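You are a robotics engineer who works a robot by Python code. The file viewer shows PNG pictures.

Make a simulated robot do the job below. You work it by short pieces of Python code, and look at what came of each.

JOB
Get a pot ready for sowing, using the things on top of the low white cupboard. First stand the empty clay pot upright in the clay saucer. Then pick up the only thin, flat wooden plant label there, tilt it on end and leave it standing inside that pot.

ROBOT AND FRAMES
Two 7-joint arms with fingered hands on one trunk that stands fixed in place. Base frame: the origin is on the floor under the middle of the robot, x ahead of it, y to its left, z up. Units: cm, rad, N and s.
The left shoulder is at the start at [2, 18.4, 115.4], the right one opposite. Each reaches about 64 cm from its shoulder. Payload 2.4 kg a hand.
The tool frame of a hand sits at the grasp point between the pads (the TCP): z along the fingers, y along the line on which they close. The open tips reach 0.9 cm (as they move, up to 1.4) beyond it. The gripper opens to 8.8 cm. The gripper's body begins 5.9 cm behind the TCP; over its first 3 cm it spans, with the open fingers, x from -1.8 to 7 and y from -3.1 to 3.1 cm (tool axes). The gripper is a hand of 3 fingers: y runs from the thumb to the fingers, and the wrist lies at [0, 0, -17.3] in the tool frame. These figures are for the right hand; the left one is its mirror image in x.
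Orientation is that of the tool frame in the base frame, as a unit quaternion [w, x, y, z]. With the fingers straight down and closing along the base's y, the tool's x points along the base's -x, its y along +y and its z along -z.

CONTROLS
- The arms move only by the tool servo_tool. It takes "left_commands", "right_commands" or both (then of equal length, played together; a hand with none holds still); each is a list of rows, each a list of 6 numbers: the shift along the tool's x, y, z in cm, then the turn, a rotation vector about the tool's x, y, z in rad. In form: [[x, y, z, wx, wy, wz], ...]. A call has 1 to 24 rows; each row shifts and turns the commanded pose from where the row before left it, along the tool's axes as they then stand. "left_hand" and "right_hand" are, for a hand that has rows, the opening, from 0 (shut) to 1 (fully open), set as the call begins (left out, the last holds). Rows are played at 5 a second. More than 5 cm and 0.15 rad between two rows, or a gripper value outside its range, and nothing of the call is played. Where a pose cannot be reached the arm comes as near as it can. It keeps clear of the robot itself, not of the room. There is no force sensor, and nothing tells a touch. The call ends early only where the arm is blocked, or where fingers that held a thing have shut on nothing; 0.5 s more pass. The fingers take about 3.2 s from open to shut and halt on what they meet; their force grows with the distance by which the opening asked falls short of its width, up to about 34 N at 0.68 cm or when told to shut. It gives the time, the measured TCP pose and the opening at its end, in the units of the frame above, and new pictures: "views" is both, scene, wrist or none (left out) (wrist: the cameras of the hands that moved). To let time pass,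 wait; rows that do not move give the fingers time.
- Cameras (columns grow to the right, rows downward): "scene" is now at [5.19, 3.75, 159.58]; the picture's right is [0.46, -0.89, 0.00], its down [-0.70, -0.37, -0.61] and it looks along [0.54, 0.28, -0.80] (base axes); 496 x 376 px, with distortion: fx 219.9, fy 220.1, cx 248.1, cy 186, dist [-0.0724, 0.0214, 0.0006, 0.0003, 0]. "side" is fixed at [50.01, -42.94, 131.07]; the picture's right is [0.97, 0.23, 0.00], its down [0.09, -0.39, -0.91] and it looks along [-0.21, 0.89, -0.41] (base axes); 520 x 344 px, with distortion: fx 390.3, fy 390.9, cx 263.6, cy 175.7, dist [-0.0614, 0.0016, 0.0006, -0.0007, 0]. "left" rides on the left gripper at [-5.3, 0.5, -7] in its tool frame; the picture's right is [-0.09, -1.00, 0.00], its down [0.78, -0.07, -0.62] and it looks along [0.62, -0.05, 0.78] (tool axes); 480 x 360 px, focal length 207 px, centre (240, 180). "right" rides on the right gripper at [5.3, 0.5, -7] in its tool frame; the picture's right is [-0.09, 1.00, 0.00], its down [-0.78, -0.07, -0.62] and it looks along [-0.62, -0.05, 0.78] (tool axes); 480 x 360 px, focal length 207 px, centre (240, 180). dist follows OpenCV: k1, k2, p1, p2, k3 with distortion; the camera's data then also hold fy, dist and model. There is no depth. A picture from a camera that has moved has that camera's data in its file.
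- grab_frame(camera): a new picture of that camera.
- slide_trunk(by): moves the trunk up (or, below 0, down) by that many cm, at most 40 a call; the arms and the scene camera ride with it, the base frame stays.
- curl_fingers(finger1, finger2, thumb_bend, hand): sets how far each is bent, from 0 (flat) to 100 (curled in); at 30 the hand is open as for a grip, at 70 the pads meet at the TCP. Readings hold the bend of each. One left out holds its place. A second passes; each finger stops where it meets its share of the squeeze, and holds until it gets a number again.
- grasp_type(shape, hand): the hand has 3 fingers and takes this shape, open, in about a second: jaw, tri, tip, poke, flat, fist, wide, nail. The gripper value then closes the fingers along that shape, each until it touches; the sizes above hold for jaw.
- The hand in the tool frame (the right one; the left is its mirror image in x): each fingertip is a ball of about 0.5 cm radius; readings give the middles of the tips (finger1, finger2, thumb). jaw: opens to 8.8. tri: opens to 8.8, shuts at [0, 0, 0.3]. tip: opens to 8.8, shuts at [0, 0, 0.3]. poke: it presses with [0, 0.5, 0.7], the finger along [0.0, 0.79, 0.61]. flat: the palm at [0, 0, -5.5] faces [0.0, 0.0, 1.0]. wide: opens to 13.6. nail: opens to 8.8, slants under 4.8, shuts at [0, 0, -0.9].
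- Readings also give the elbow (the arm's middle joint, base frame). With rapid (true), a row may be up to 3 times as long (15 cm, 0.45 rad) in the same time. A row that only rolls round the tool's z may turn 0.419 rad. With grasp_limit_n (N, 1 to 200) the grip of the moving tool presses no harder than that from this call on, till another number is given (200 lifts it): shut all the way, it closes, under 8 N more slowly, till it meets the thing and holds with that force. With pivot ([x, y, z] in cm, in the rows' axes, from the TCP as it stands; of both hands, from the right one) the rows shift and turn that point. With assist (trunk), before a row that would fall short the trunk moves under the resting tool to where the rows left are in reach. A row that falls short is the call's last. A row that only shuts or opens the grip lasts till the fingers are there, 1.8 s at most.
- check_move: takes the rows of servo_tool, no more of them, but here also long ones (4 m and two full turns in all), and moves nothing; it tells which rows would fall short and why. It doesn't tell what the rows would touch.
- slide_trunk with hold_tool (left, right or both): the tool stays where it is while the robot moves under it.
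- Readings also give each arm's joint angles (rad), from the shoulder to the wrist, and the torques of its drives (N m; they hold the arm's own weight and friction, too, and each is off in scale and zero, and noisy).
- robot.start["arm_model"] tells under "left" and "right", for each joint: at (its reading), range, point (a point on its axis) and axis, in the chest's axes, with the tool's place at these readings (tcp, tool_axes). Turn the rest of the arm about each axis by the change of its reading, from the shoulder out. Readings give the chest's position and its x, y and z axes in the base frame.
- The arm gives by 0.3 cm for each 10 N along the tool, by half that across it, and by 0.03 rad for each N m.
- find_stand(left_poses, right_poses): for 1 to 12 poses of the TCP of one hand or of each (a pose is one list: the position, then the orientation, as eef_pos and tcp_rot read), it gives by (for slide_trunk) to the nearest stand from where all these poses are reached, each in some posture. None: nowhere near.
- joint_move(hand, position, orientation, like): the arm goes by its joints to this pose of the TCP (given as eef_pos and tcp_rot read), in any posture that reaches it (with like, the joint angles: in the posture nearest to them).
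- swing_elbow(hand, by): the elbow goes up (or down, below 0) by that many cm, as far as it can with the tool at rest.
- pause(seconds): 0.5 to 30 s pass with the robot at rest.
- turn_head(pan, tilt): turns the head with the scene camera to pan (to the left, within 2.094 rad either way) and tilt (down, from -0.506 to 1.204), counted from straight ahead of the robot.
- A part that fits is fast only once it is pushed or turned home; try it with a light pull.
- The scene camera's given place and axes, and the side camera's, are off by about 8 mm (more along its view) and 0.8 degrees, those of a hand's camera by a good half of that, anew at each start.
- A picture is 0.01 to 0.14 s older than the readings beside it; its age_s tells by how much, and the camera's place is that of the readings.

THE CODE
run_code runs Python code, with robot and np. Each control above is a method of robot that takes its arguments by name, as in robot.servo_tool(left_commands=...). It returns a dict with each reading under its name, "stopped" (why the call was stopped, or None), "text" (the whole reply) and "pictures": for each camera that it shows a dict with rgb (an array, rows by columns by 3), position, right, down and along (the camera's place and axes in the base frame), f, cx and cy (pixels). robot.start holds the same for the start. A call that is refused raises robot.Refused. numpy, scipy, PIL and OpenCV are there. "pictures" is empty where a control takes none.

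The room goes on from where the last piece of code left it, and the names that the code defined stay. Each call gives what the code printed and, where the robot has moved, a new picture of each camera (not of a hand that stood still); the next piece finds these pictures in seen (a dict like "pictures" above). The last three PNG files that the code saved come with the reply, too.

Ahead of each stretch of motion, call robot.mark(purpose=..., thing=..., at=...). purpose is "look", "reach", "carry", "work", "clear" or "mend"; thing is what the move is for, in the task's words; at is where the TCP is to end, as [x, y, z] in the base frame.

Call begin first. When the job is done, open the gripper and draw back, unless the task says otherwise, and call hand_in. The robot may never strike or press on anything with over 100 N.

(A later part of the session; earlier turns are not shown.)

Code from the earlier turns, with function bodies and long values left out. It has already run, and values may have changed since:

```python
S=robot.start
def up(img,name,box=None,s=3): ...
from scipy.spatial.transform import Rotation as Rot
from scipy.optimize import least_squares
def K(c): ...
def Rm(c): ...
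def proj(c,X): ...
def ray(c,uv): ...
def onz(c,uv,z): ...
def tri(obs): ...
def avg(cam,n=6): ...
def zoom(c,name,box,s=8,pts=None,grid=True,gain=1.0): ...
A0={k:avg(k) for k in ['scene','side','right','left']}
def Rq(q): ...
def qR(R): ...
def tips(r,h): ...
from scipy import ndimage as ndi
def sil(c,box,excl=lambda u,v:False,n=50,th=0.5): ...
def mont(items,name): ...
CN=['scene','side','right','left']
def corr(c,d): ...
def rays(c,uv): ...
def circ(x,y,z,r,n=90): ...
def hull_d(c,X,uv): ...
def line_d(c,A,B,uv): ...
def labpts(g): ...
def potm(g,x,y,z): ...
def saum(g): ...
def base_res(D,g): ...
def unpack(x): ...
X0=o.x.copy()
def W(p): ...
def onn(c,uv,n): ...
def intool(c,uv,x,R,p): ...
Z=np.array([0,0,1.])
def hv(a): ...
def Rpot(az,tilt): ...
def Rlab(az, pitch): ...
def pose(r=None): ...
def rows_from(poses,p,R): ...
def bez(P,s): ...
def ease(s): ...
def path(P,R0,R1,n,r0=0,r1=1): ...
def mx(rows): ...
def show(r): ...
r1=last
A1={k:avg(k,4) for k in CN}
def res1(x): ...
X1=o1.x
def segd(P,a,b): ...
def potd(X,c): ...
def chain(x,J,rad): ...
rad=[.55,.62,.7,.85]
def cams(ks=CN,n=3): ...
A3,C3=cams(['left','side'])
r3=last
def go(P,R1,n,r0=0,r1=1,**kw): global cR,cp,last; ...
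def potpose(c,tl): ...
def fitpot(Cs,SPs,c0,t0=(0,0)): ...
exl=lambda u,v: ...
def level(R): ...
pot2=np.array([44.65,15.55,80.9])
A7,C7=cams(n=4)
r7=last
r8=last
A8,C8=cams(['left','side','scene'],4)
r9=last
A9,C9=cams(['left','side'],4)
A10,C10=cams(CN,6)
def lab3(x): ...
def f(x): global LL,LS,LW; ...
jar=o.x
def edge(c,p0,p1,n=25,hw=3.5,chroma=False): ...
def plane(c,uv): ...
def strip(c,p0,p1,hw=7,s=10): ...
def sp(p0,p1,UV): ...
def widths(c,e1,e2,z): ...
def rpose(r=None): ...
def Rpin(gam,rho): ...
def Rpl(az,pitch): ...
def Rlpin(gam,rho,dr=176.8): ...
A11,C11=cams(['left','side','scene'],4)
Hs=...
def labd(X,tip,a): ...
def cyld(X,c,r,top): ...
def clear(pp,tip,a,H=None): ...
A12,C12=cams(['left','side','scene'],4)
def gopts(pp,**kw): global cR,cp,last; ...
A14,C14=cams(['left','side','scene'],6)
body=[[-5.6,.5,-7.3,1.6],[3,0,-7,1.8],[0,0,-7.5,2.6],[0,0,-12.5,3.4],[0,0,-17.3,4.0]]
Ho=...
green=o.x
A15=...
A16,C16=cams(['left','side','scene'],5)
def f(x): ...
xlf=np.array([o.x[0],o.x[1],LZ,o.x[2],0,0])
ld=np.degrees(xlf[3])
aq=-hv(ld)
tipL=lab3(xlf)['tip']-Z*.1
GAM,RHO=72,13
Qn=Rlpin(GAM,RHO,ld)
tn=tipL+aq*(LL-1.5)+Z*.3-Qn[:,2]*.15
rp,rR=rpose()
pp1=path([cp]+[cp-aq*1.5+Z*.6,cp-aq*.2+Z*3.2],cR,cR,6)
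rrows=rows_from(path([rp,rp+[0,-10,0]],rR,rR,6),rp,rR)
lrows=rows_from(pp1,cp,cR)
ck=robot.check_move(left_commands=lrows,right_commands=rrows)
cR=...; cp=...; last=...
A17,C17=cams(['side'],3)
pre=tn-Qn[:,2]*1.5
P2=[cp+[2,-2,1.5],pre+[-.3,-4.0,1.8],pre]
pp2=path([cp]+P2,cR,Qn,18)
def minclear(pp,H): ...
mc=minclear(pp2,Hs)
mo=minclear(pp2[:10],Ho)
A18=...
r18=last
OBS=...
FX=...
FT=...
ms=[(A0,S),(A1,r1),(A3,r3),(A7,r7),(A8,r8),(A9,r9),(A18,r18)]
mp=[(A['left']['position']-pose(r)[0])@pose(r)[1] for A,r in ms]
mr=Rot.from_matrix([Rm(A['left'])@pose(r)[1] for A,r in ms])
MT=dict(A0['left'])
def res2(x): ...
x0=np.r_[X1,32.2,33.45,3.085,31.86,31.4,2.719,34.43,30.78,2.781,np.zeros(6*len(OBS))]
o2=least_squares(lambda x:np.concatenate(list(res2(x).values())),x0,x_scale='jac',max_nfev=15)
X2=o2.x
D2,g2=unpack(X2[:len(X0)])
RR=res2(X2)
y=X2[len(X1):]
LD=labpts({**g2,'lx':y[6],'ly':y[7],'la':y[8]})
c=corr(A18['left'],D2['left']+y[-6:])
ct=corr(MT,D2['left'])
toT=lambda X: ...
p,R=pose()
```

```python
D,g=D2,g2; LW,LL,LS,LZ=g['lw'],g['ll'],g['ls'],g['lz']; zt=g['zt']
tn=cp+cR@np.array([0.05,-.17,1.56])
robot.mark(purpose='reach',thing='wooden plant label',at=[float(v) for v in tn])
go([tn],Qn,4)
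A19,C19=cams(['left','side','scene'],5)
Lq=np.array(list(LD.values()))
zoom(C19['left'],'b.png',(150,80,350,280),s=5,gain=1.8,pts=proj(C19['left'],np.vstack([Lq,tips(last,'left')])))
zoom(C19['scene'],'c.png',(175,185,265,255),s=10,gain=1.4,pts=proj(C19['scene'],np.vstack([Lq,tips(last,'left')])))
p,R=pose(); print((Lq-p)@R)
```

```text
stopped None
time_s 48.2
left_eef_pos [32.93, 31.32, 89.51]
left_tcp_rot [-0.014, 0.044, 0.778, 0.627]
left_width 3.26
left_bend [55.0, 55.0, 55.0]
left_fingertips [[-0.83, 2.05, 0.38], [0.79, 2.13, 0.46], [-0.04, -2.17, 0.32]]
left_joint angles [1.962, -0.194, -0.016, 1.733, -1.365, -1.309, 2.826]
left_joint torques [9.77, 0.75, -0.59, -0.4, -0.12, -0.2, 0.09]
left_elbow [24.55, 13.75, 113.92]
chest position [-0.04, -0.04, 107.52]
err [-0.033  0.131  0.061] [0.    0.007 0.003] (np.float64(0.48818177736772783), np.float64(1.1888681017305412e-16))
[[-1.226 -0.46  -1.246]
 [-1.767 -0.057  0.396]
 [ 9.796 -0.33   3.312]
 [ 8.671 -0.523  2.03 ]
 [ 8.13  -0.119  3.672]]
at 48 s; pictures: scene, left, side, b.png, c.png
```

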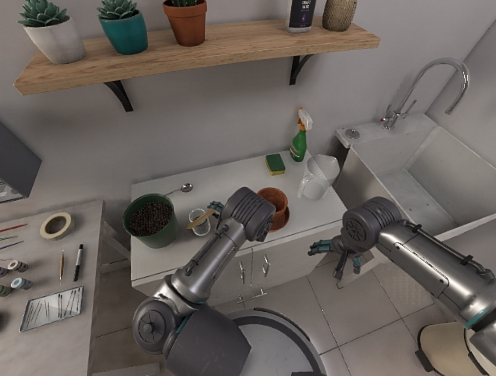

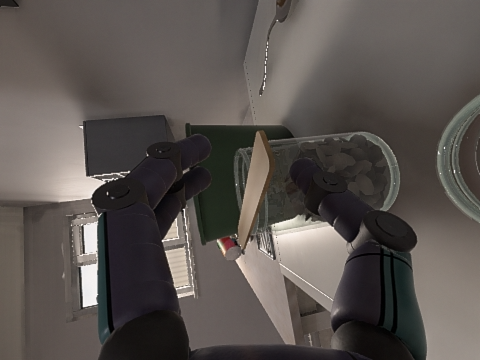

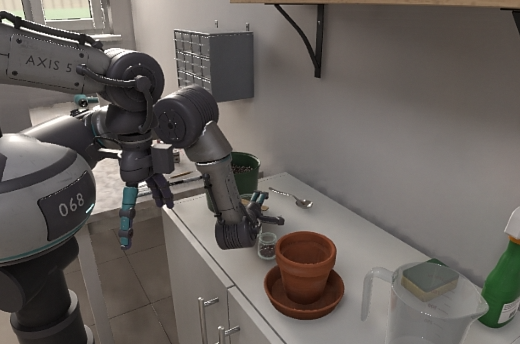

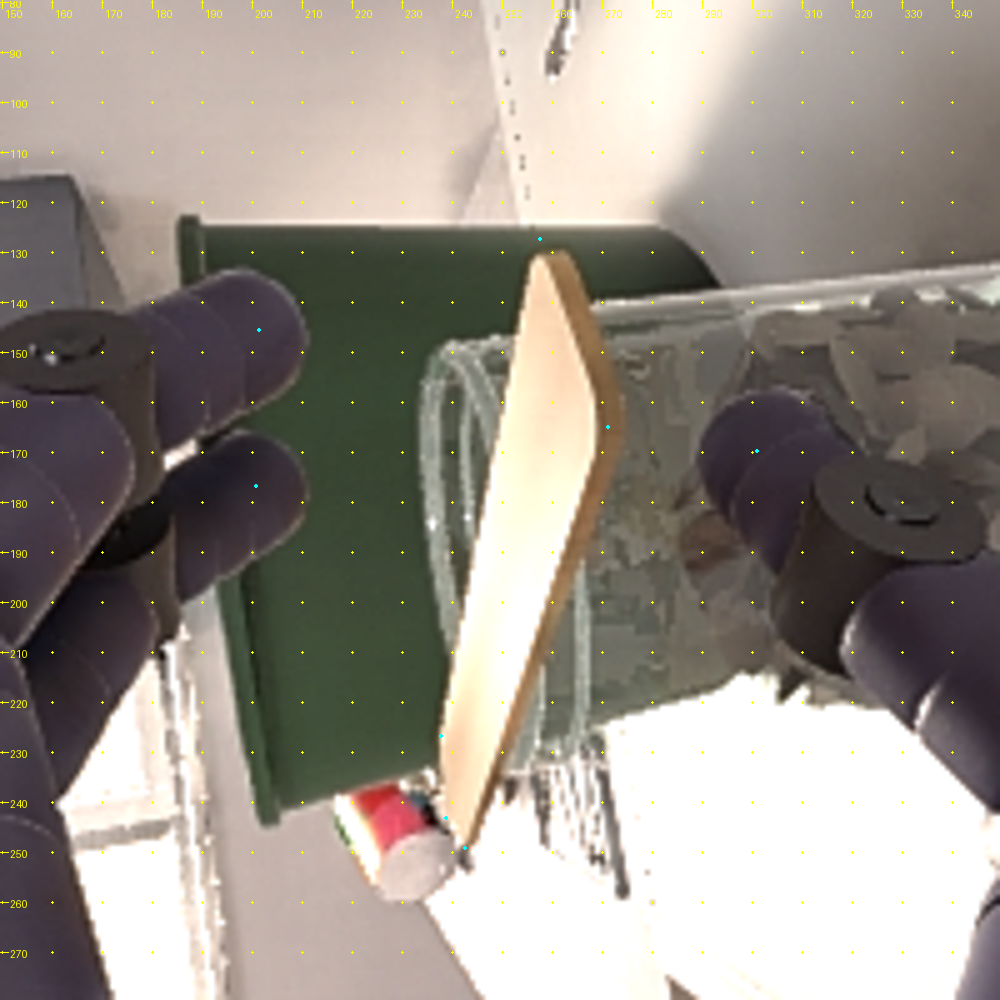

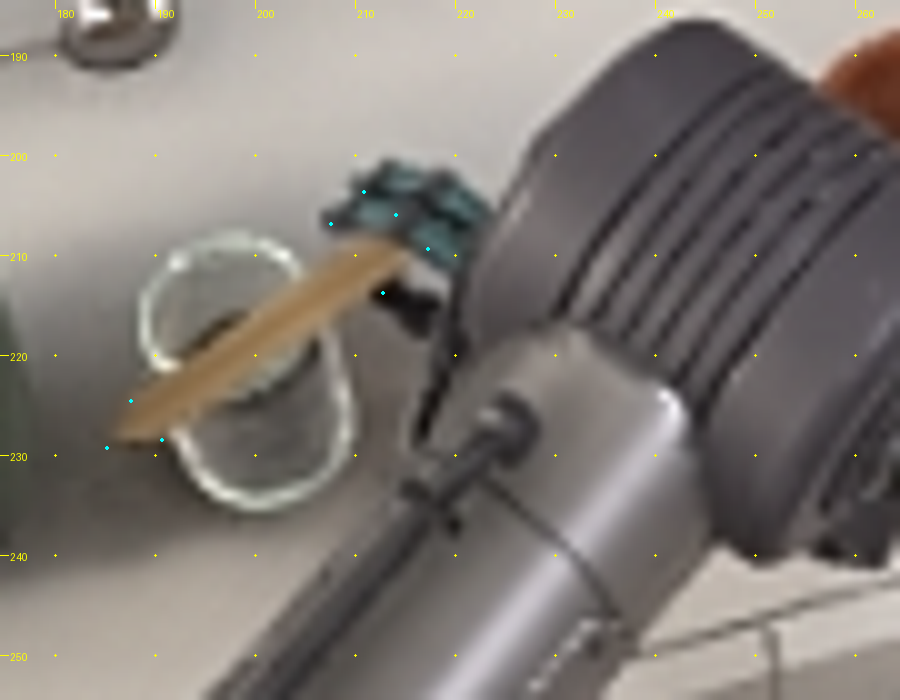

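```python
q=cp-cR[:,2]*.12
gopts([(q,cR)]*9,left_hand=0.0,grasp_limit_n=5)
r20=last
A20,C20=cams(['left','side','scene'],5)
zoom(C20['left'],'b.png',(150,80,350,280),s=5,gain=1.8,pts=proj(C20['left'],np.vstack([Lq,tips(last,'left')])))
zoom(C20['scene'],'c.png',(175,185,265,255),s=10,gain=1.4,pts=proj(C20['scene'],np.vstack([Lq,tips(last,'left')])))
```

```text
stopped None
time_s 50.2
left_eef_pos [32.89, 31.21, 89.51]
left_tcp_rot [-0.014, 0.044, 0.778, 0.627]
left_width 0.01
left_bend [71.0, 71.0, 71.0]
left_fingertips [[-0.86, 0.55, 0.35], [0.82, 0.33, 0.37], [0.03, -0.57, 0.26]]
left_joint angles [1.963, -0.197, -0.014, 1.733, -1.361, -1.311, 2.824]
left_joint torques [10.06, 0.22, -0.22, -0.62, -0.04, -0.29, 0.03]
left_elbow [24.6, 13.83, 113.93]
chest position [-0.04, -0.04, 107.52]
err [-0.068  0.139  0.035] [0.    0.007 0.003] (np.float64(0.12000000000000151), np.float64(0.0))
at 50 s; pictures: scene, left, side, b.png, c.png
```

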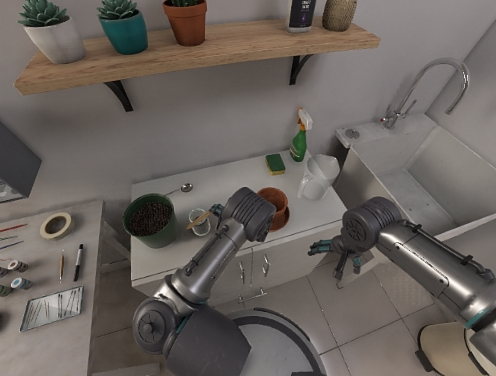

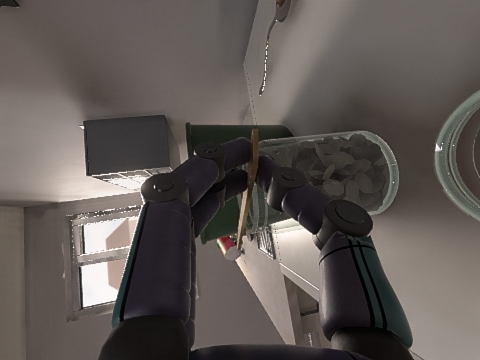

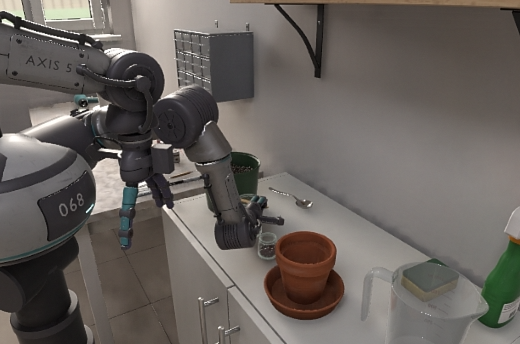

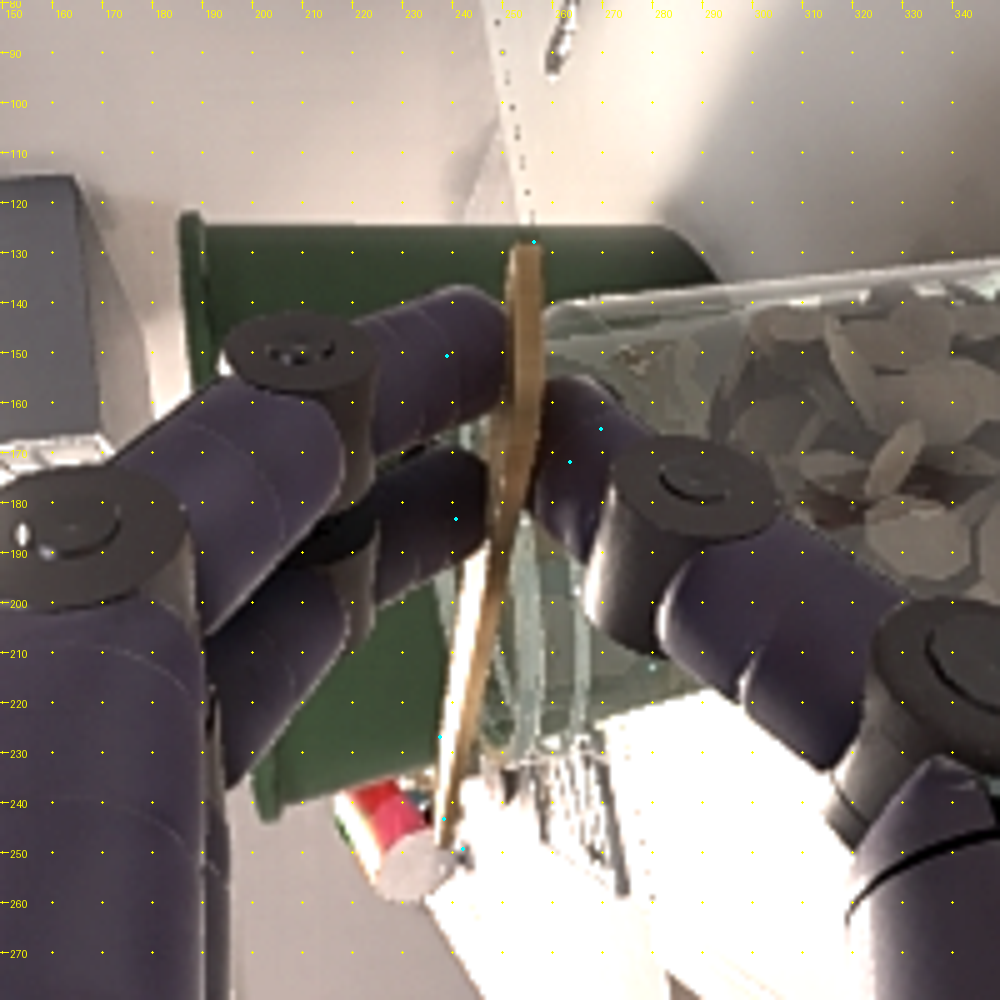

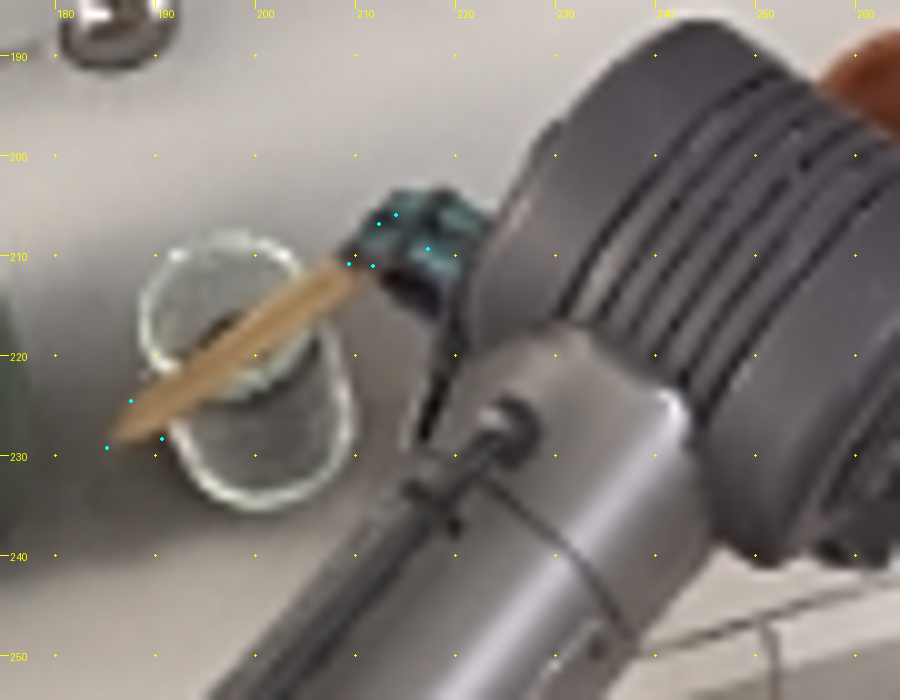

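```python
f7=fitpot({k:corr(A7[k],D[k]) for k in CN},{'left':np.array([p_ for p_ in sil(A7['left'],(120,0,350,195),n=120) if (p_[0]<160 and 5<p_[1]<135) or (205<p_[0]<255 and p_[1]>160)]),'side':np.array([p_ for p_ in sil(A7['side'],(268,225,350,325),n=90) if p_[1]<264])},pot2); print(f7[:3])
AZP=-35
robot.mark(purpose='carry',thing='wooden plant label',at=[float(v) for v in pot2+hv(AZP)*3.6+Z*10.7])
go([cp+Z*1.5,cp+np.array([.2,-.2,3.0])],Qn,5)
r21=last
A21,C21=cams(['left','side','scene'],5)
zoom(C21['left'],'b.png',(190,110,310,270),s=6,gain=1.8)
zoom(C21['scene'],'c.png',(170,185,260,255),s=10,gain=1.4)
```

```text
(array([44.815, 15.69 , 81.003]), array([-0.02 , -0.013,  1.   ]), np.float64(0.13707010984045098))
stopped None
time_s 51.5
left_eef_pos [33.19, 31.01, 92.5]
left_tcp_rot [-0.012, 0.044, 0.777, 0.628]
left_width 0.01
left_bend [71.0, 71.0, 70.0]
left_fingertips [[-0.86, 0.55, 0.35], [0.82, 0.33, 0.37], [0.05, -0.49, 0.3]]
left_joint angles [2.08, -0.206, -0.002, 1.794, -1.34, -1.309, 2.766]
left_joint torques [9.68, -0.07, -0.25, -0.68, -0.04, -0.35, 0.0]
left_elbow [23.67, 13.48, 116.76]
chest position [-0.05, -0.04, 107.52]
err [0.032 0.139 0.025] [ 0.003  0.004 -0.   ] (np.float64(0.790690926215813), np.float64(0.0))
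at 52 s; pictures: scene, left, side, b.png, c.png
```

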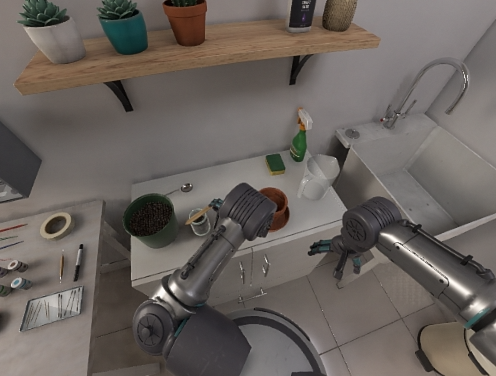

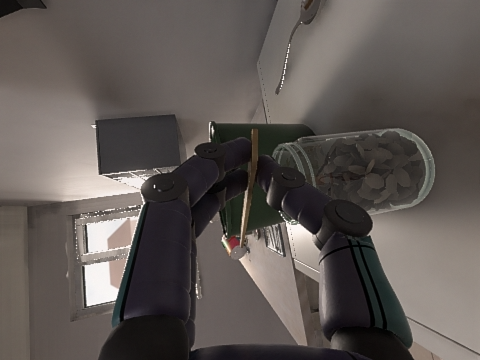

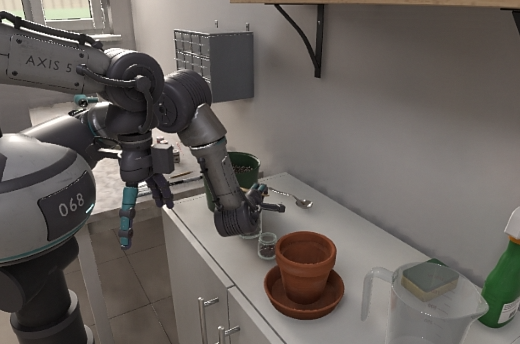

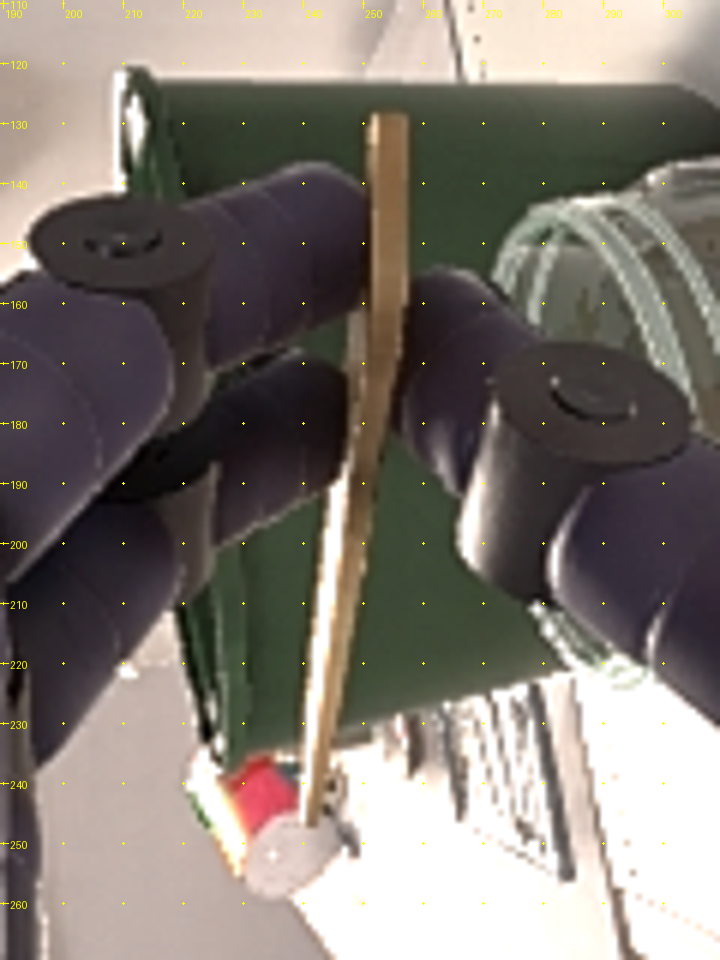

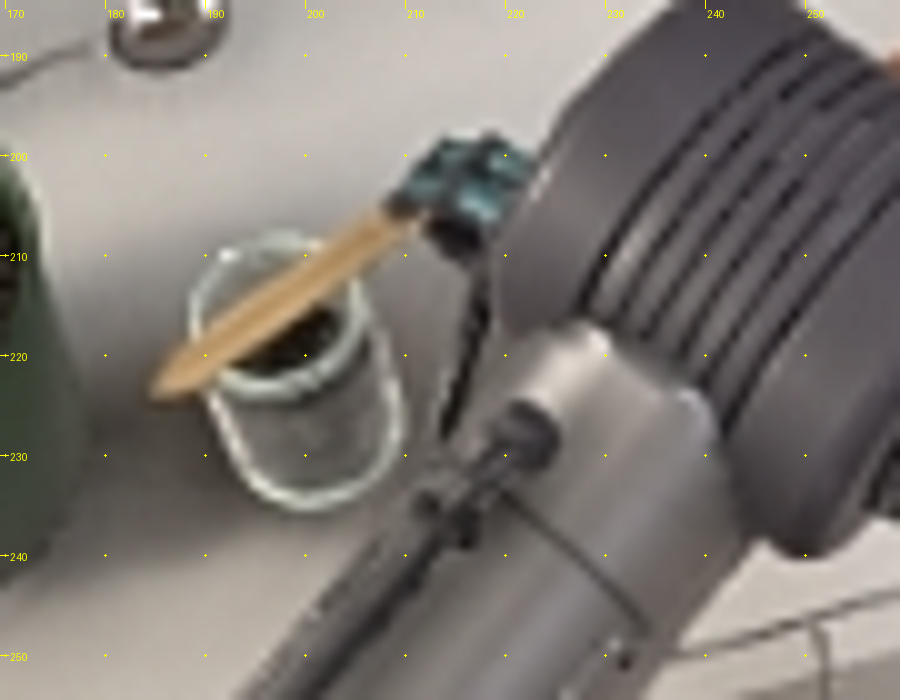

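```python
pot2=np.array([44.68,15.6,80.95])
tip_t=np.array([9.8,-.45,3.45]); end_t=np.array([-1.5,-.05,-.28])
Hl=np.array([[*(end_t+(tip_t-end_t)*s),.9 if s<.9 else .1] for s in np.linspace(0,1,12)])
Qp=Rlab(AZP,32)
hovL=pot2+hv(AZP)*1.0+Z*(9.75+1.6)-Qp@tip_t
print(hovL,Rot.from_matrix(cR.T@Qp).magnitude())
P3=[cp+[2,-1,9],hovL+[-1,5,3.5],hovL]
pp3=path([cp]+P3,cR,Qp,22); print(mx(rows_from(pp3,cp,cR)))
for q,Q in pp3: print(q,'tip',q+Q@tip_t,'wrist',q-17.3*Q[:,2])
print(minclear(pp3,Hl),minclear(pp3,Hs),min((cyld(q+Hl[:,:3]@Q.T,green,7.85,92.9)-Hl[:,3]).min() for q,Q in pp3))
print(robot.check_move(left_commands=rows_from(pp3+[(hovL-Z*10.8,Qp)],cp,cR))['text'])
AM=S['arm_model']['left']
def fk(q):
    R=np.eye(3);t=np.zeros(3); el=None
    for i in range(7):
        Ri=Rot.from_rotvec(np.array(AM['axis'][i])*(q[i]-AM['at'][i])).as_matrix(); pt=np.array(AM['point'][i])
        if i==3: el=R@pt+t
        t=t+R@(pt-Ri@pt); R=R@Ri
    ch=np.array(last['chest position'])
    return R@AM['tcp']+t+ch,R@np.array(AM['tool_axes']).T,el+ch
qj=np.array(last['left_joint angles']); print(fk(qj)[0])
for q,Q in pp3+[(hovL-Z*5,Qp),(hovL-Z*10.8,Qp)]:
    q0=qj.copy()
    qj=least_squares(lambda x:np.r_[fk(x)[0]-q,20*Rot.from_matrix(fk(x)[1]@Q.T).as_rotvec(),(x-q0)*.3],q0).x; print(qj,fk(qj)[2])
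```

```text
[ 47.615  14.094 102.439] 1.9432380248976937
(np.float64(1.8338375106282596), np.float64(0.11679867918243128))
[33.288 30.801 93.004] tip [23.708 34.784 92.301] wrist [32.245 14.053 97.214]
[33.501 30.668 93.712] tip [24.051 34.893 92.716] wrist [31.914 14.15  98.605]
[33.817 30.447 94.563] tip [24.544 34.951 93.192] wrist [ 31.554  14.277 100.281]
[34.256 30.113 95.519] tip [25.211 34.91  93.695] wrist [ 31.2    14.436 102.167]
[34.831 29.648 96.544] tip [26.068 34.728 94.192] wrist [ 30.889  14.635 104.183]
[35.548 29.037 97.598] tip [27.12  34.37  94.653] wrist [ 30.648  14.878 106.248]
[36.402 28.277 98.647] tip [28.363 33.811 95.055] wrist [ 30.503  15.174 108.28 ]
[37.378 27.373 99.654] tip [29.777 33.036 95.376] wrist [ 30.469  15.526 110.2  ]
[ 38.452  26.34  100.59 ] tip [31.33  32.046 95.603] wrist [ 30.555  15.938 111.936]
[ 39.592  25.2   101.427] tip [32.981 30.853 95.728] wrist [ 30.759  16.409 113.426]
[ 40.762  23.983 102.144] tip [34.68  29.483 95.748] wrist [ 31.074  16.933 114.624]
[ 41.92   22.723 102.726] tip [36.375 27.971 95.666] wrist [ 31.482  17.502 115.497]
[ 43.028  21.455 103.164] tip [38.011 26.362 95.49 ] wrist [ 31.963  18.103 116.033]
[ 44.051  20.215 103.455] tip [39.54  24.706 95.231] wrist [ 32.489  18.722 116.237]
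[ 44.958  19.037 103.605] tip [40.922 23.052 94.902] wrist [ 33.033  19.342 116.135]
[ 45.73   17.948 103.626] tip [42.125 21.452 94.522] wrist [ 33.568  19.948 115.766]
[ 46.355  16.972 103.537] tip [43.134 19.95  94.108] wrist [ 34.069  20.525 115.186]
[ 46.835  16.122 103.362] tip [43.943 18.585 93.682] wrist [ 34.517  21.057 114.462]
[ 47.179  15.41  103.133] tip [44.561 17.389 93.265] wrist [ 34.898  21.533 113.667]
[ 47.407  14.835 102.88 ] tip [45.009 16.387 92.88 ] wrist [ 35.205  21.94  112.877]
[ 47.543  14.398 102.638] tip [45.312 15.595 92.551] wrist [ 35.437  22.269 112.166]
[ 47.615  14.094 102.439] tip [45.499 15.026 92.3  ] wrist [ 35.597  22.51  111.607]
[2.125 2.322 7.504 1.5  ] [0.411 2.382 4.762 4.615] 4.095929009591881
every row is in reach
left fingertips at the last pose, as now bent (base frame): [[48.5, 14.2, 92.1], [47.8, 14.6, 90.7], [47.5, 13.6, 91.5]]
[33.03  30.917 92.596]
[ 2.12  -0.199  0.008  1.825 -1.361 -1.276  2.773] [ 23.288  13.637 117.57 ]
[ 2.18  -0.186  0.023  1.87  -1.387 -1.235  2.773] [ 22.698  13.895 118.847]
[ 2.25  -0.168  0.04   1.916 -1.417 -1.188  2.768] [ 21.908  14.288 120.323]
[ 2.327 -0.142  0.059  1.96  -1.448 -1.135  2.756] [ 20.926  14.845 121.89 ]
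[ 2.407 -0.109  0.08   1.995 -1.479 -1.079  2.734] [ 19.787  15.587 123.433]
[ 2.484 -0.067  0.101  2.019 -1.504 -1.021  2.701] [ 18.555  16.517 124.844]
[ 2.555 -0.019  0.124  2.03  -1.522 -0.962  2.658] [ 17.321  17.619 126.028]
[ 2.615  0.036  0.147  2.028 -1.531 -0.902  2.607] [ 16.188  18.86  126.924]
[ 2.66   0.094  0.172  2.014 -1.532 -0.841  2.551] [ 15.249  20.192 127.505]
[ 2.691  0.155  0.198  1.99  -1.525 -0.781  2.492] [ 14.564  21.564 127.777]
[ 2.705  0.216  0.227  1.959 -1.513 -0.719  2.434] [ 14.158  22.93  127.765]
[ 2.705  0.276  0.259  1.926 -1.499 -0.657  2.379] [ 14.018  24.251 127.507]
[ 2.692  0.333  0.292  1.891 -1.484 -0.594  2.326] [ 14.106  25.501 127.041]
[ 2.668  0.388  0.327  1.858 -1.469 -0.528  2.275] [ 14.37   26.666 126.404]
[ 2.635  0.441  0.364  1.827 -1.453 -0.463  2.225] [ 14.755  27.747 125.624]
[ 2.594  0.491  0.402  1.8   -1.437 -0.399  2.173] [ 15.21   28.753 124.723]
[ 2.547  0.539  0.444  1.777 -1.417 -0.341  2.116] [ 15.691  29.706 123.713]
[ 2.495  0.588  0.492  1.757 -1.393 -0.291  2.051] [ 16.16   30.624 122.6  ]
[ 2.439  0.637  0.547  1.741 -1.364 -0.254  1.979] [ 16.584  31.512 121.397]
[ 2.379  0.684  0.608  1.728 -1.334 -0.23   1.902] [ 16.938  32.335 120.157]
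[ 2.321  0.725  0.67   1.718 -1.304 -0.218  1.829] [ 17.207  33.03  118.992]
[ 2.272  0.757  0.723  1.711 -1.279 -0.213  1.768] [ 17.388  33.544 118.041]
[ 2.263  0.609  0.462  1.724 -1.155  0.085  1.724] [ 19.036  31.107 118.702]
[ 2.113  0.521  0.372  1.683 -1.041  0.29   1.615] [ 21.362  29.469 116.41 ]
at 52 s; pictures: scene, side
```

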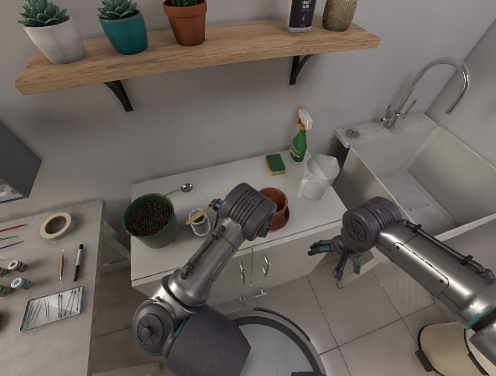

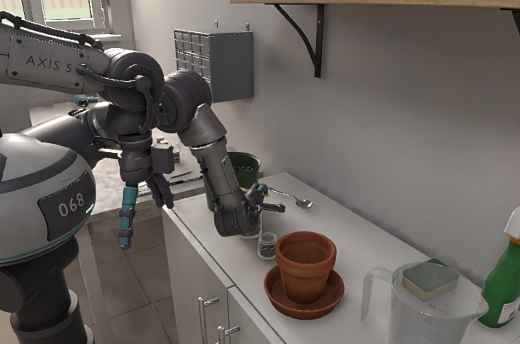

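```python
go(P3,Qp,20)
r22=last
A22,C22=cams(CN,8)
p,R=pose(); E=np.array([p+R@tip_t,p+R@end_t]); m=np.vstack(potm(g,*pot2))
zoom(C22['side'],'a.png',(260,160,360,280),s=9,gain=1.4,pts=proj(C22['side'],E))
zoom(C22['left'],'b.png',(140,110,340,330),s=5,gain=3,pts=proj(C22['left'],np.vstack([E,circ(*pot2[:2],81.5,2.9,30),circ(*pot2[:2],90.7,4.7,40)])))
zoom(C22['scene'],'c.png',(235,160,305,240),s=12,gain=2,pts=proj(C22['scene'],E))
```

```text
stopped None
time_s 55.8
left_eef_pos [47.62, 14.3, 102.5]
left_tcp_rot [0.463, 0.261, 0.835, -0.144]
left_width 0.01
left_bend [70.0, 71.0, 70.0]
left_fingertips [[-0.86, 0.55, 0.35], [0.82, 0.33, 0.37], [0.05, -0.49, 0.3]]
left_joint angles [2.293, 0.744, 0.695, 1.714, -1.255, -0.199, 1.763]
left_joint torques [8.81, -2.14, 4.06, -0.84, 0.04, 0.37, -0.03]
left_elbow [17.57, 33.36, 118.53]
chest position [0.01, 0.0, 107.46]
err [0.005 0.206 0.061] [ 0.001 -0.001  0.006] (np.float64(2.0168647847705397), np.float64(0.12842374297042644))
at 56 s; pictures: scene, left, side, a.png, b.png, c.png
```

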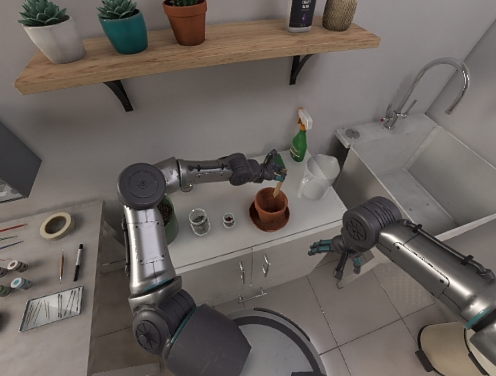

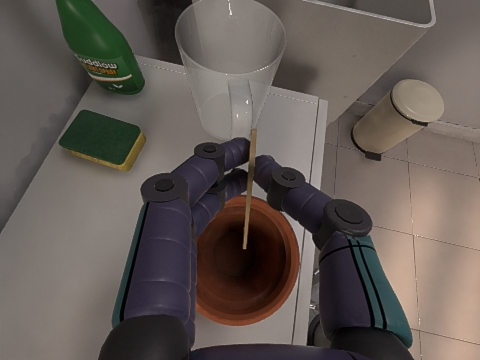

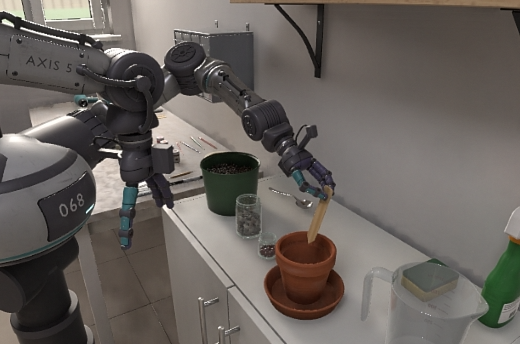

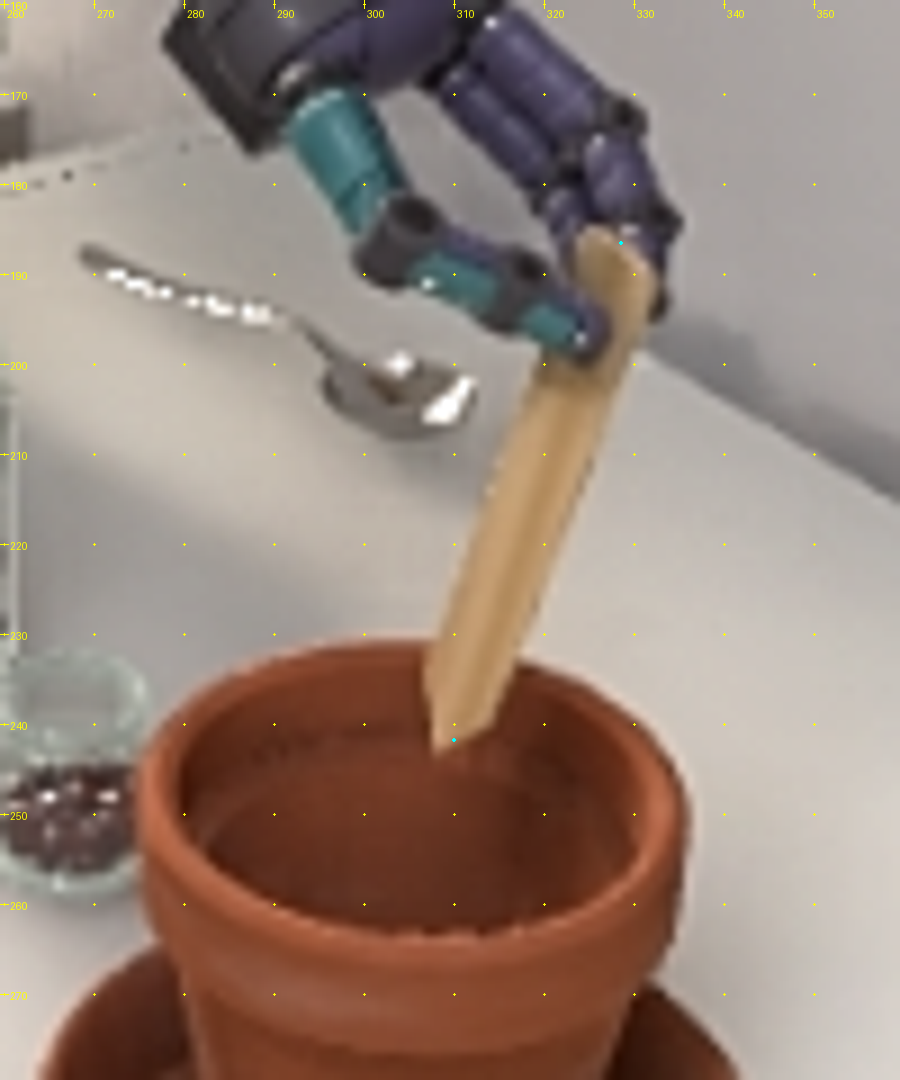

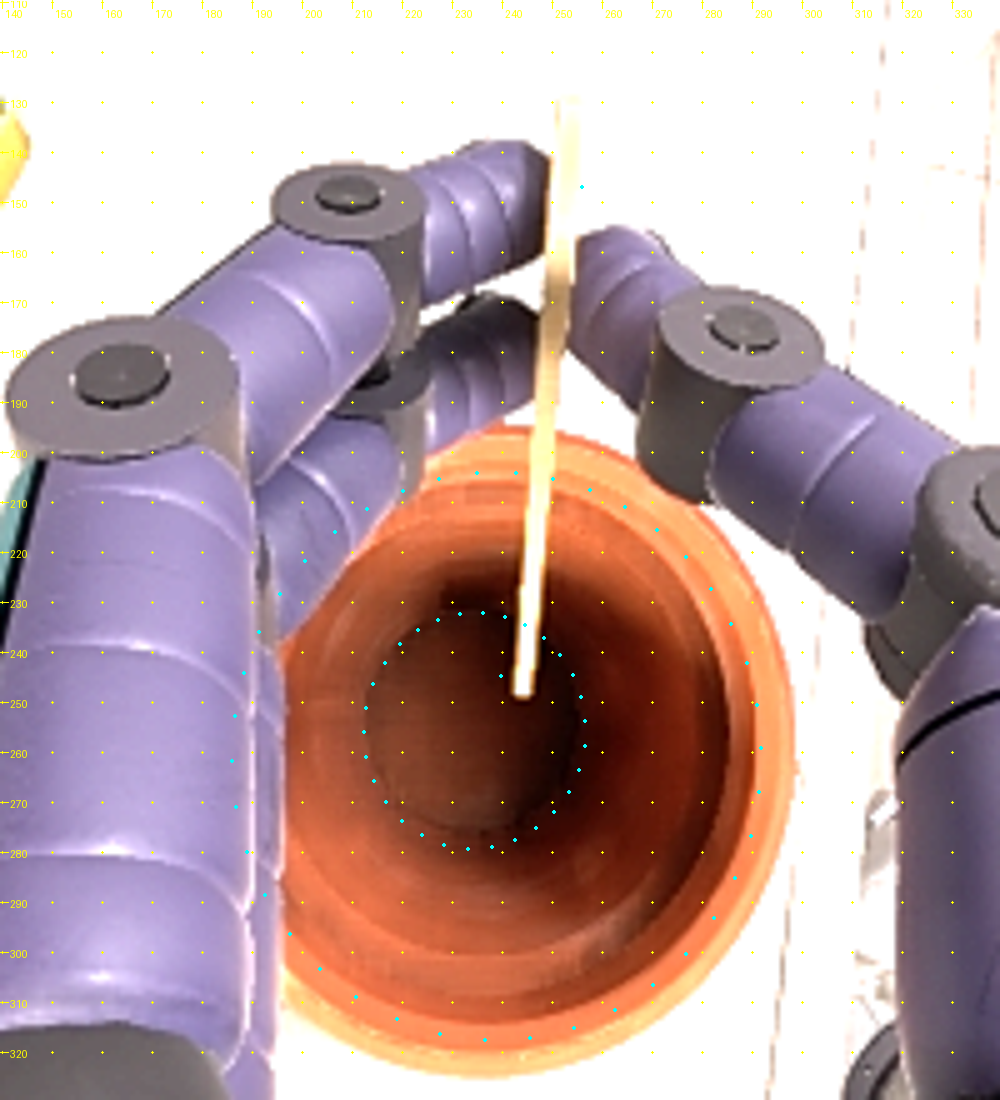

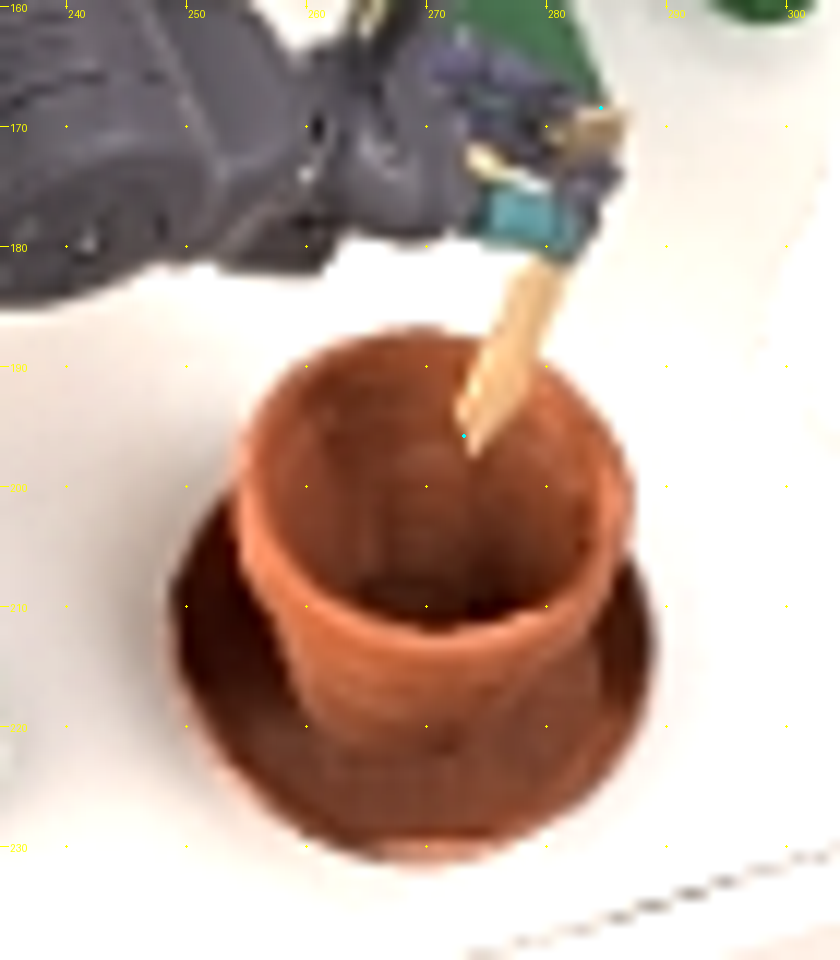

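```python
tp,er=tri([(C22['left'],(244,248.5)),(C22['side'],(307.8,244.2)),(C22['scene'],(273.7,197.8))]); print(tp,er)
ep,er=tri([(C22['left'],(252.5,146)),(C22['side'],(328.3,186.7)),(C22['scene'],(284.5,169.3))]); print(ep,er,np.linalg.norm(ep-tp))
p,R=pose(); print((tp-p)@R,(ep-p)@R)
rim=[(298.7,259),(236,325.2),(240,194.5),(280,210),(280,305.3),(200,309.5)]
o=least_squares(lambda x:hull_d(C22['left'],circ(x[0],x[1],x[2],g['pR']),rim),[44.7,15.6,90.7]); print('rim',o.x,o.fun)
a=C22['left']['rgb'][215:295,195:275,0].astype(float); a=np.log(a+3); b=a-ndi.gaussian_filter(a,4); b=ndi.gaussian_filter(b,.7)
cc=dict(C22['left']); im=np.zeros((360,480,3),np.uint8); im[215:295,195:275]=np.clip(128+b*900,0,255)[...,None]; cc['rgb']=im
zoom(cc,'a.png',(195,215,275,295),s=10,pts=proj(cc,circ(o.x[0],o.x[1],81.6,2.7,30)))
zoom(C22['scene'],'b.png',(255,195,285,220),s=25,gain=3,pts=proj(C22['scene'],np.vstack([circ(*pot2[:2],81.6,2.7,30),circ(*pot2[:2],90.7,4.7,40)])))
```

```text
[45.123 14.953 91.96 ] [array([ 0.5, -1.4]), array([-0.4,  0.1]), array([-0.3, -0.1])]
[ 48.046  13.956 103.79 ] [array([2.5, 3. ]), array([0.1, 0.5]), array([-0. , -0.5])] 12.225987227737942
[10.222 -0.896  3.529] [-1.383 -0.04  -0.221]
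rim [44.924 15.48  90.657] [-0.463  1.005 -0.552  1.105 -0.707 -0.415]
at 56 s; pictures: a.png, b.png
```

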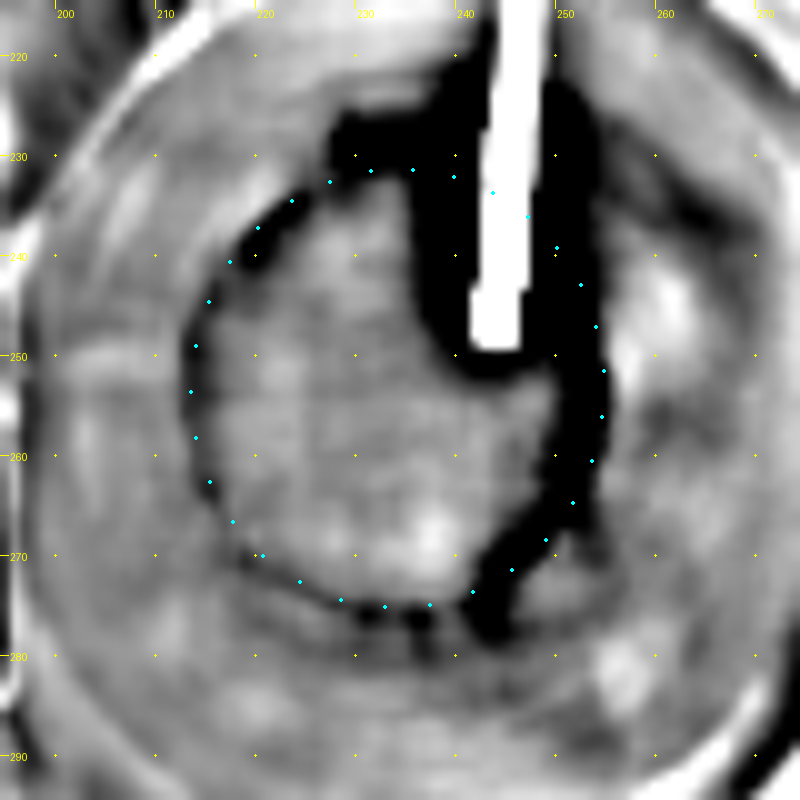

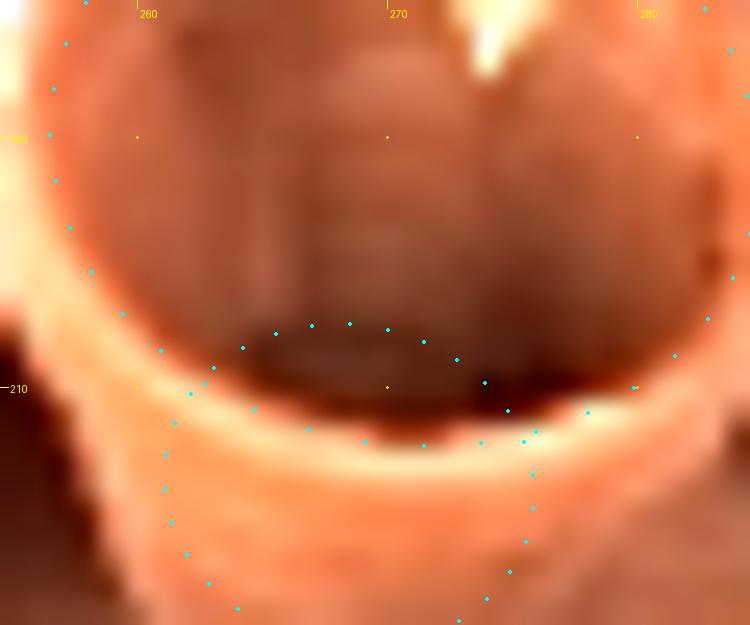

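```python
pot2=np.array([44.8,15.55,80.92])
tip_t=np.array([10.03,-.87,3.43]); end_t=np.array([-1.3,-.05,-.2])
u=cR@(end_t-tip_t); u/=np.linalg.norm(u); lz=np.degrees(np.arctan2(u[1],u[0])); lean=np.degrees(np.arccos(u[2])); print(lz,lean)
Qf=Rot.from_rotvec(hv(lz+90)*np.radians(12.5-lean)).as_matrix()@cR
tf=np.r_[pot2[:2],81.62]+hv(lz)*1.5-Qf@tip_t-[0,.1,.03]
Hc=np.array(chain(-.8,[(1.85,.38),(2.7,-.7),(2.9,-3.0),(1.9,-6)],rad)+chain(.8,[(1.85,.38),(2.7,-.7),(2.9,-3.0),(1.9,-6)],rad)+chain(0,[(-1.9,.25),(-2.7,-.8),(-3.7,-2.9),(-1.9,-6)],rad)+[[x,y,z,.1] for x in(4.1,) for y in(-1.5,0,1.5) for z in(-5.8,-6.5,-7.3,-8,-9)]+body)
print(tf,(potd(tf+Hc[:,:3]@Qf.T,pot2)-Hc[:,3]).min())
robot.mark(purpose='carry',thing='wooden plant label',at=[float(v) for v in tf])
go([tf+Z*3,tf],Qf,11)
r23=last
A23,C23=cams(CN,6)
p,R=pose(); E=np.array([p+R@tip_t,p+R@end_t]); print(E)
zoom(C23['side'],'a.png',(255,190,355,290),s=9,gain=1.4,pts=proj(C23['side'],E))
zoom(C23['left'],'b.png',(140,110,340,330),s=5,gain=3,pts=proj(C23['left'],np.vstack([E,circ(*pot2[:2],81.6,2.7,30),circ(*pot2[:2],90.66,4.7,40)])))
```

```text
-19.342495874472256 14.760202283821588
[48.299 14.421 92.006] -0.07395091457732356
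stopped None
time_s 58.4
left_eef_pos [48.3, 14.55, 92.0]
left_tcp_rot [0.479, 0.264, 0.824, -0.147]
left_width 0.01
left_bend [70.0, 71.0, 70.0]
left_fingertips [[-0.86, 0.55, 0.35], [0.82, 0.33, 0.37], [0.05, -0.49, 0.3]]
left_joint angles [2.129, 0.478, 0.307, 1.662, -1.121, 0.368, 1.733]
left_joint torques [9.97, -1.96, 2.68, -0.99, -0.04, 0.27, 0.07]
left_elbow [21.18, 28.52, 116.76]
chest position [0.1, 0.0, 107.4]
err [ 0.001  0.129 -0.006] [ 0.     0.    -0.003] (np.float64(1.360007881027227), np.float64(0.004742055190236831))
[[46.213 15.092 81.585]
 [48.651 14.226 93.226]]
at 58 s; pictures: scene, left, side, a.png, b.png
```

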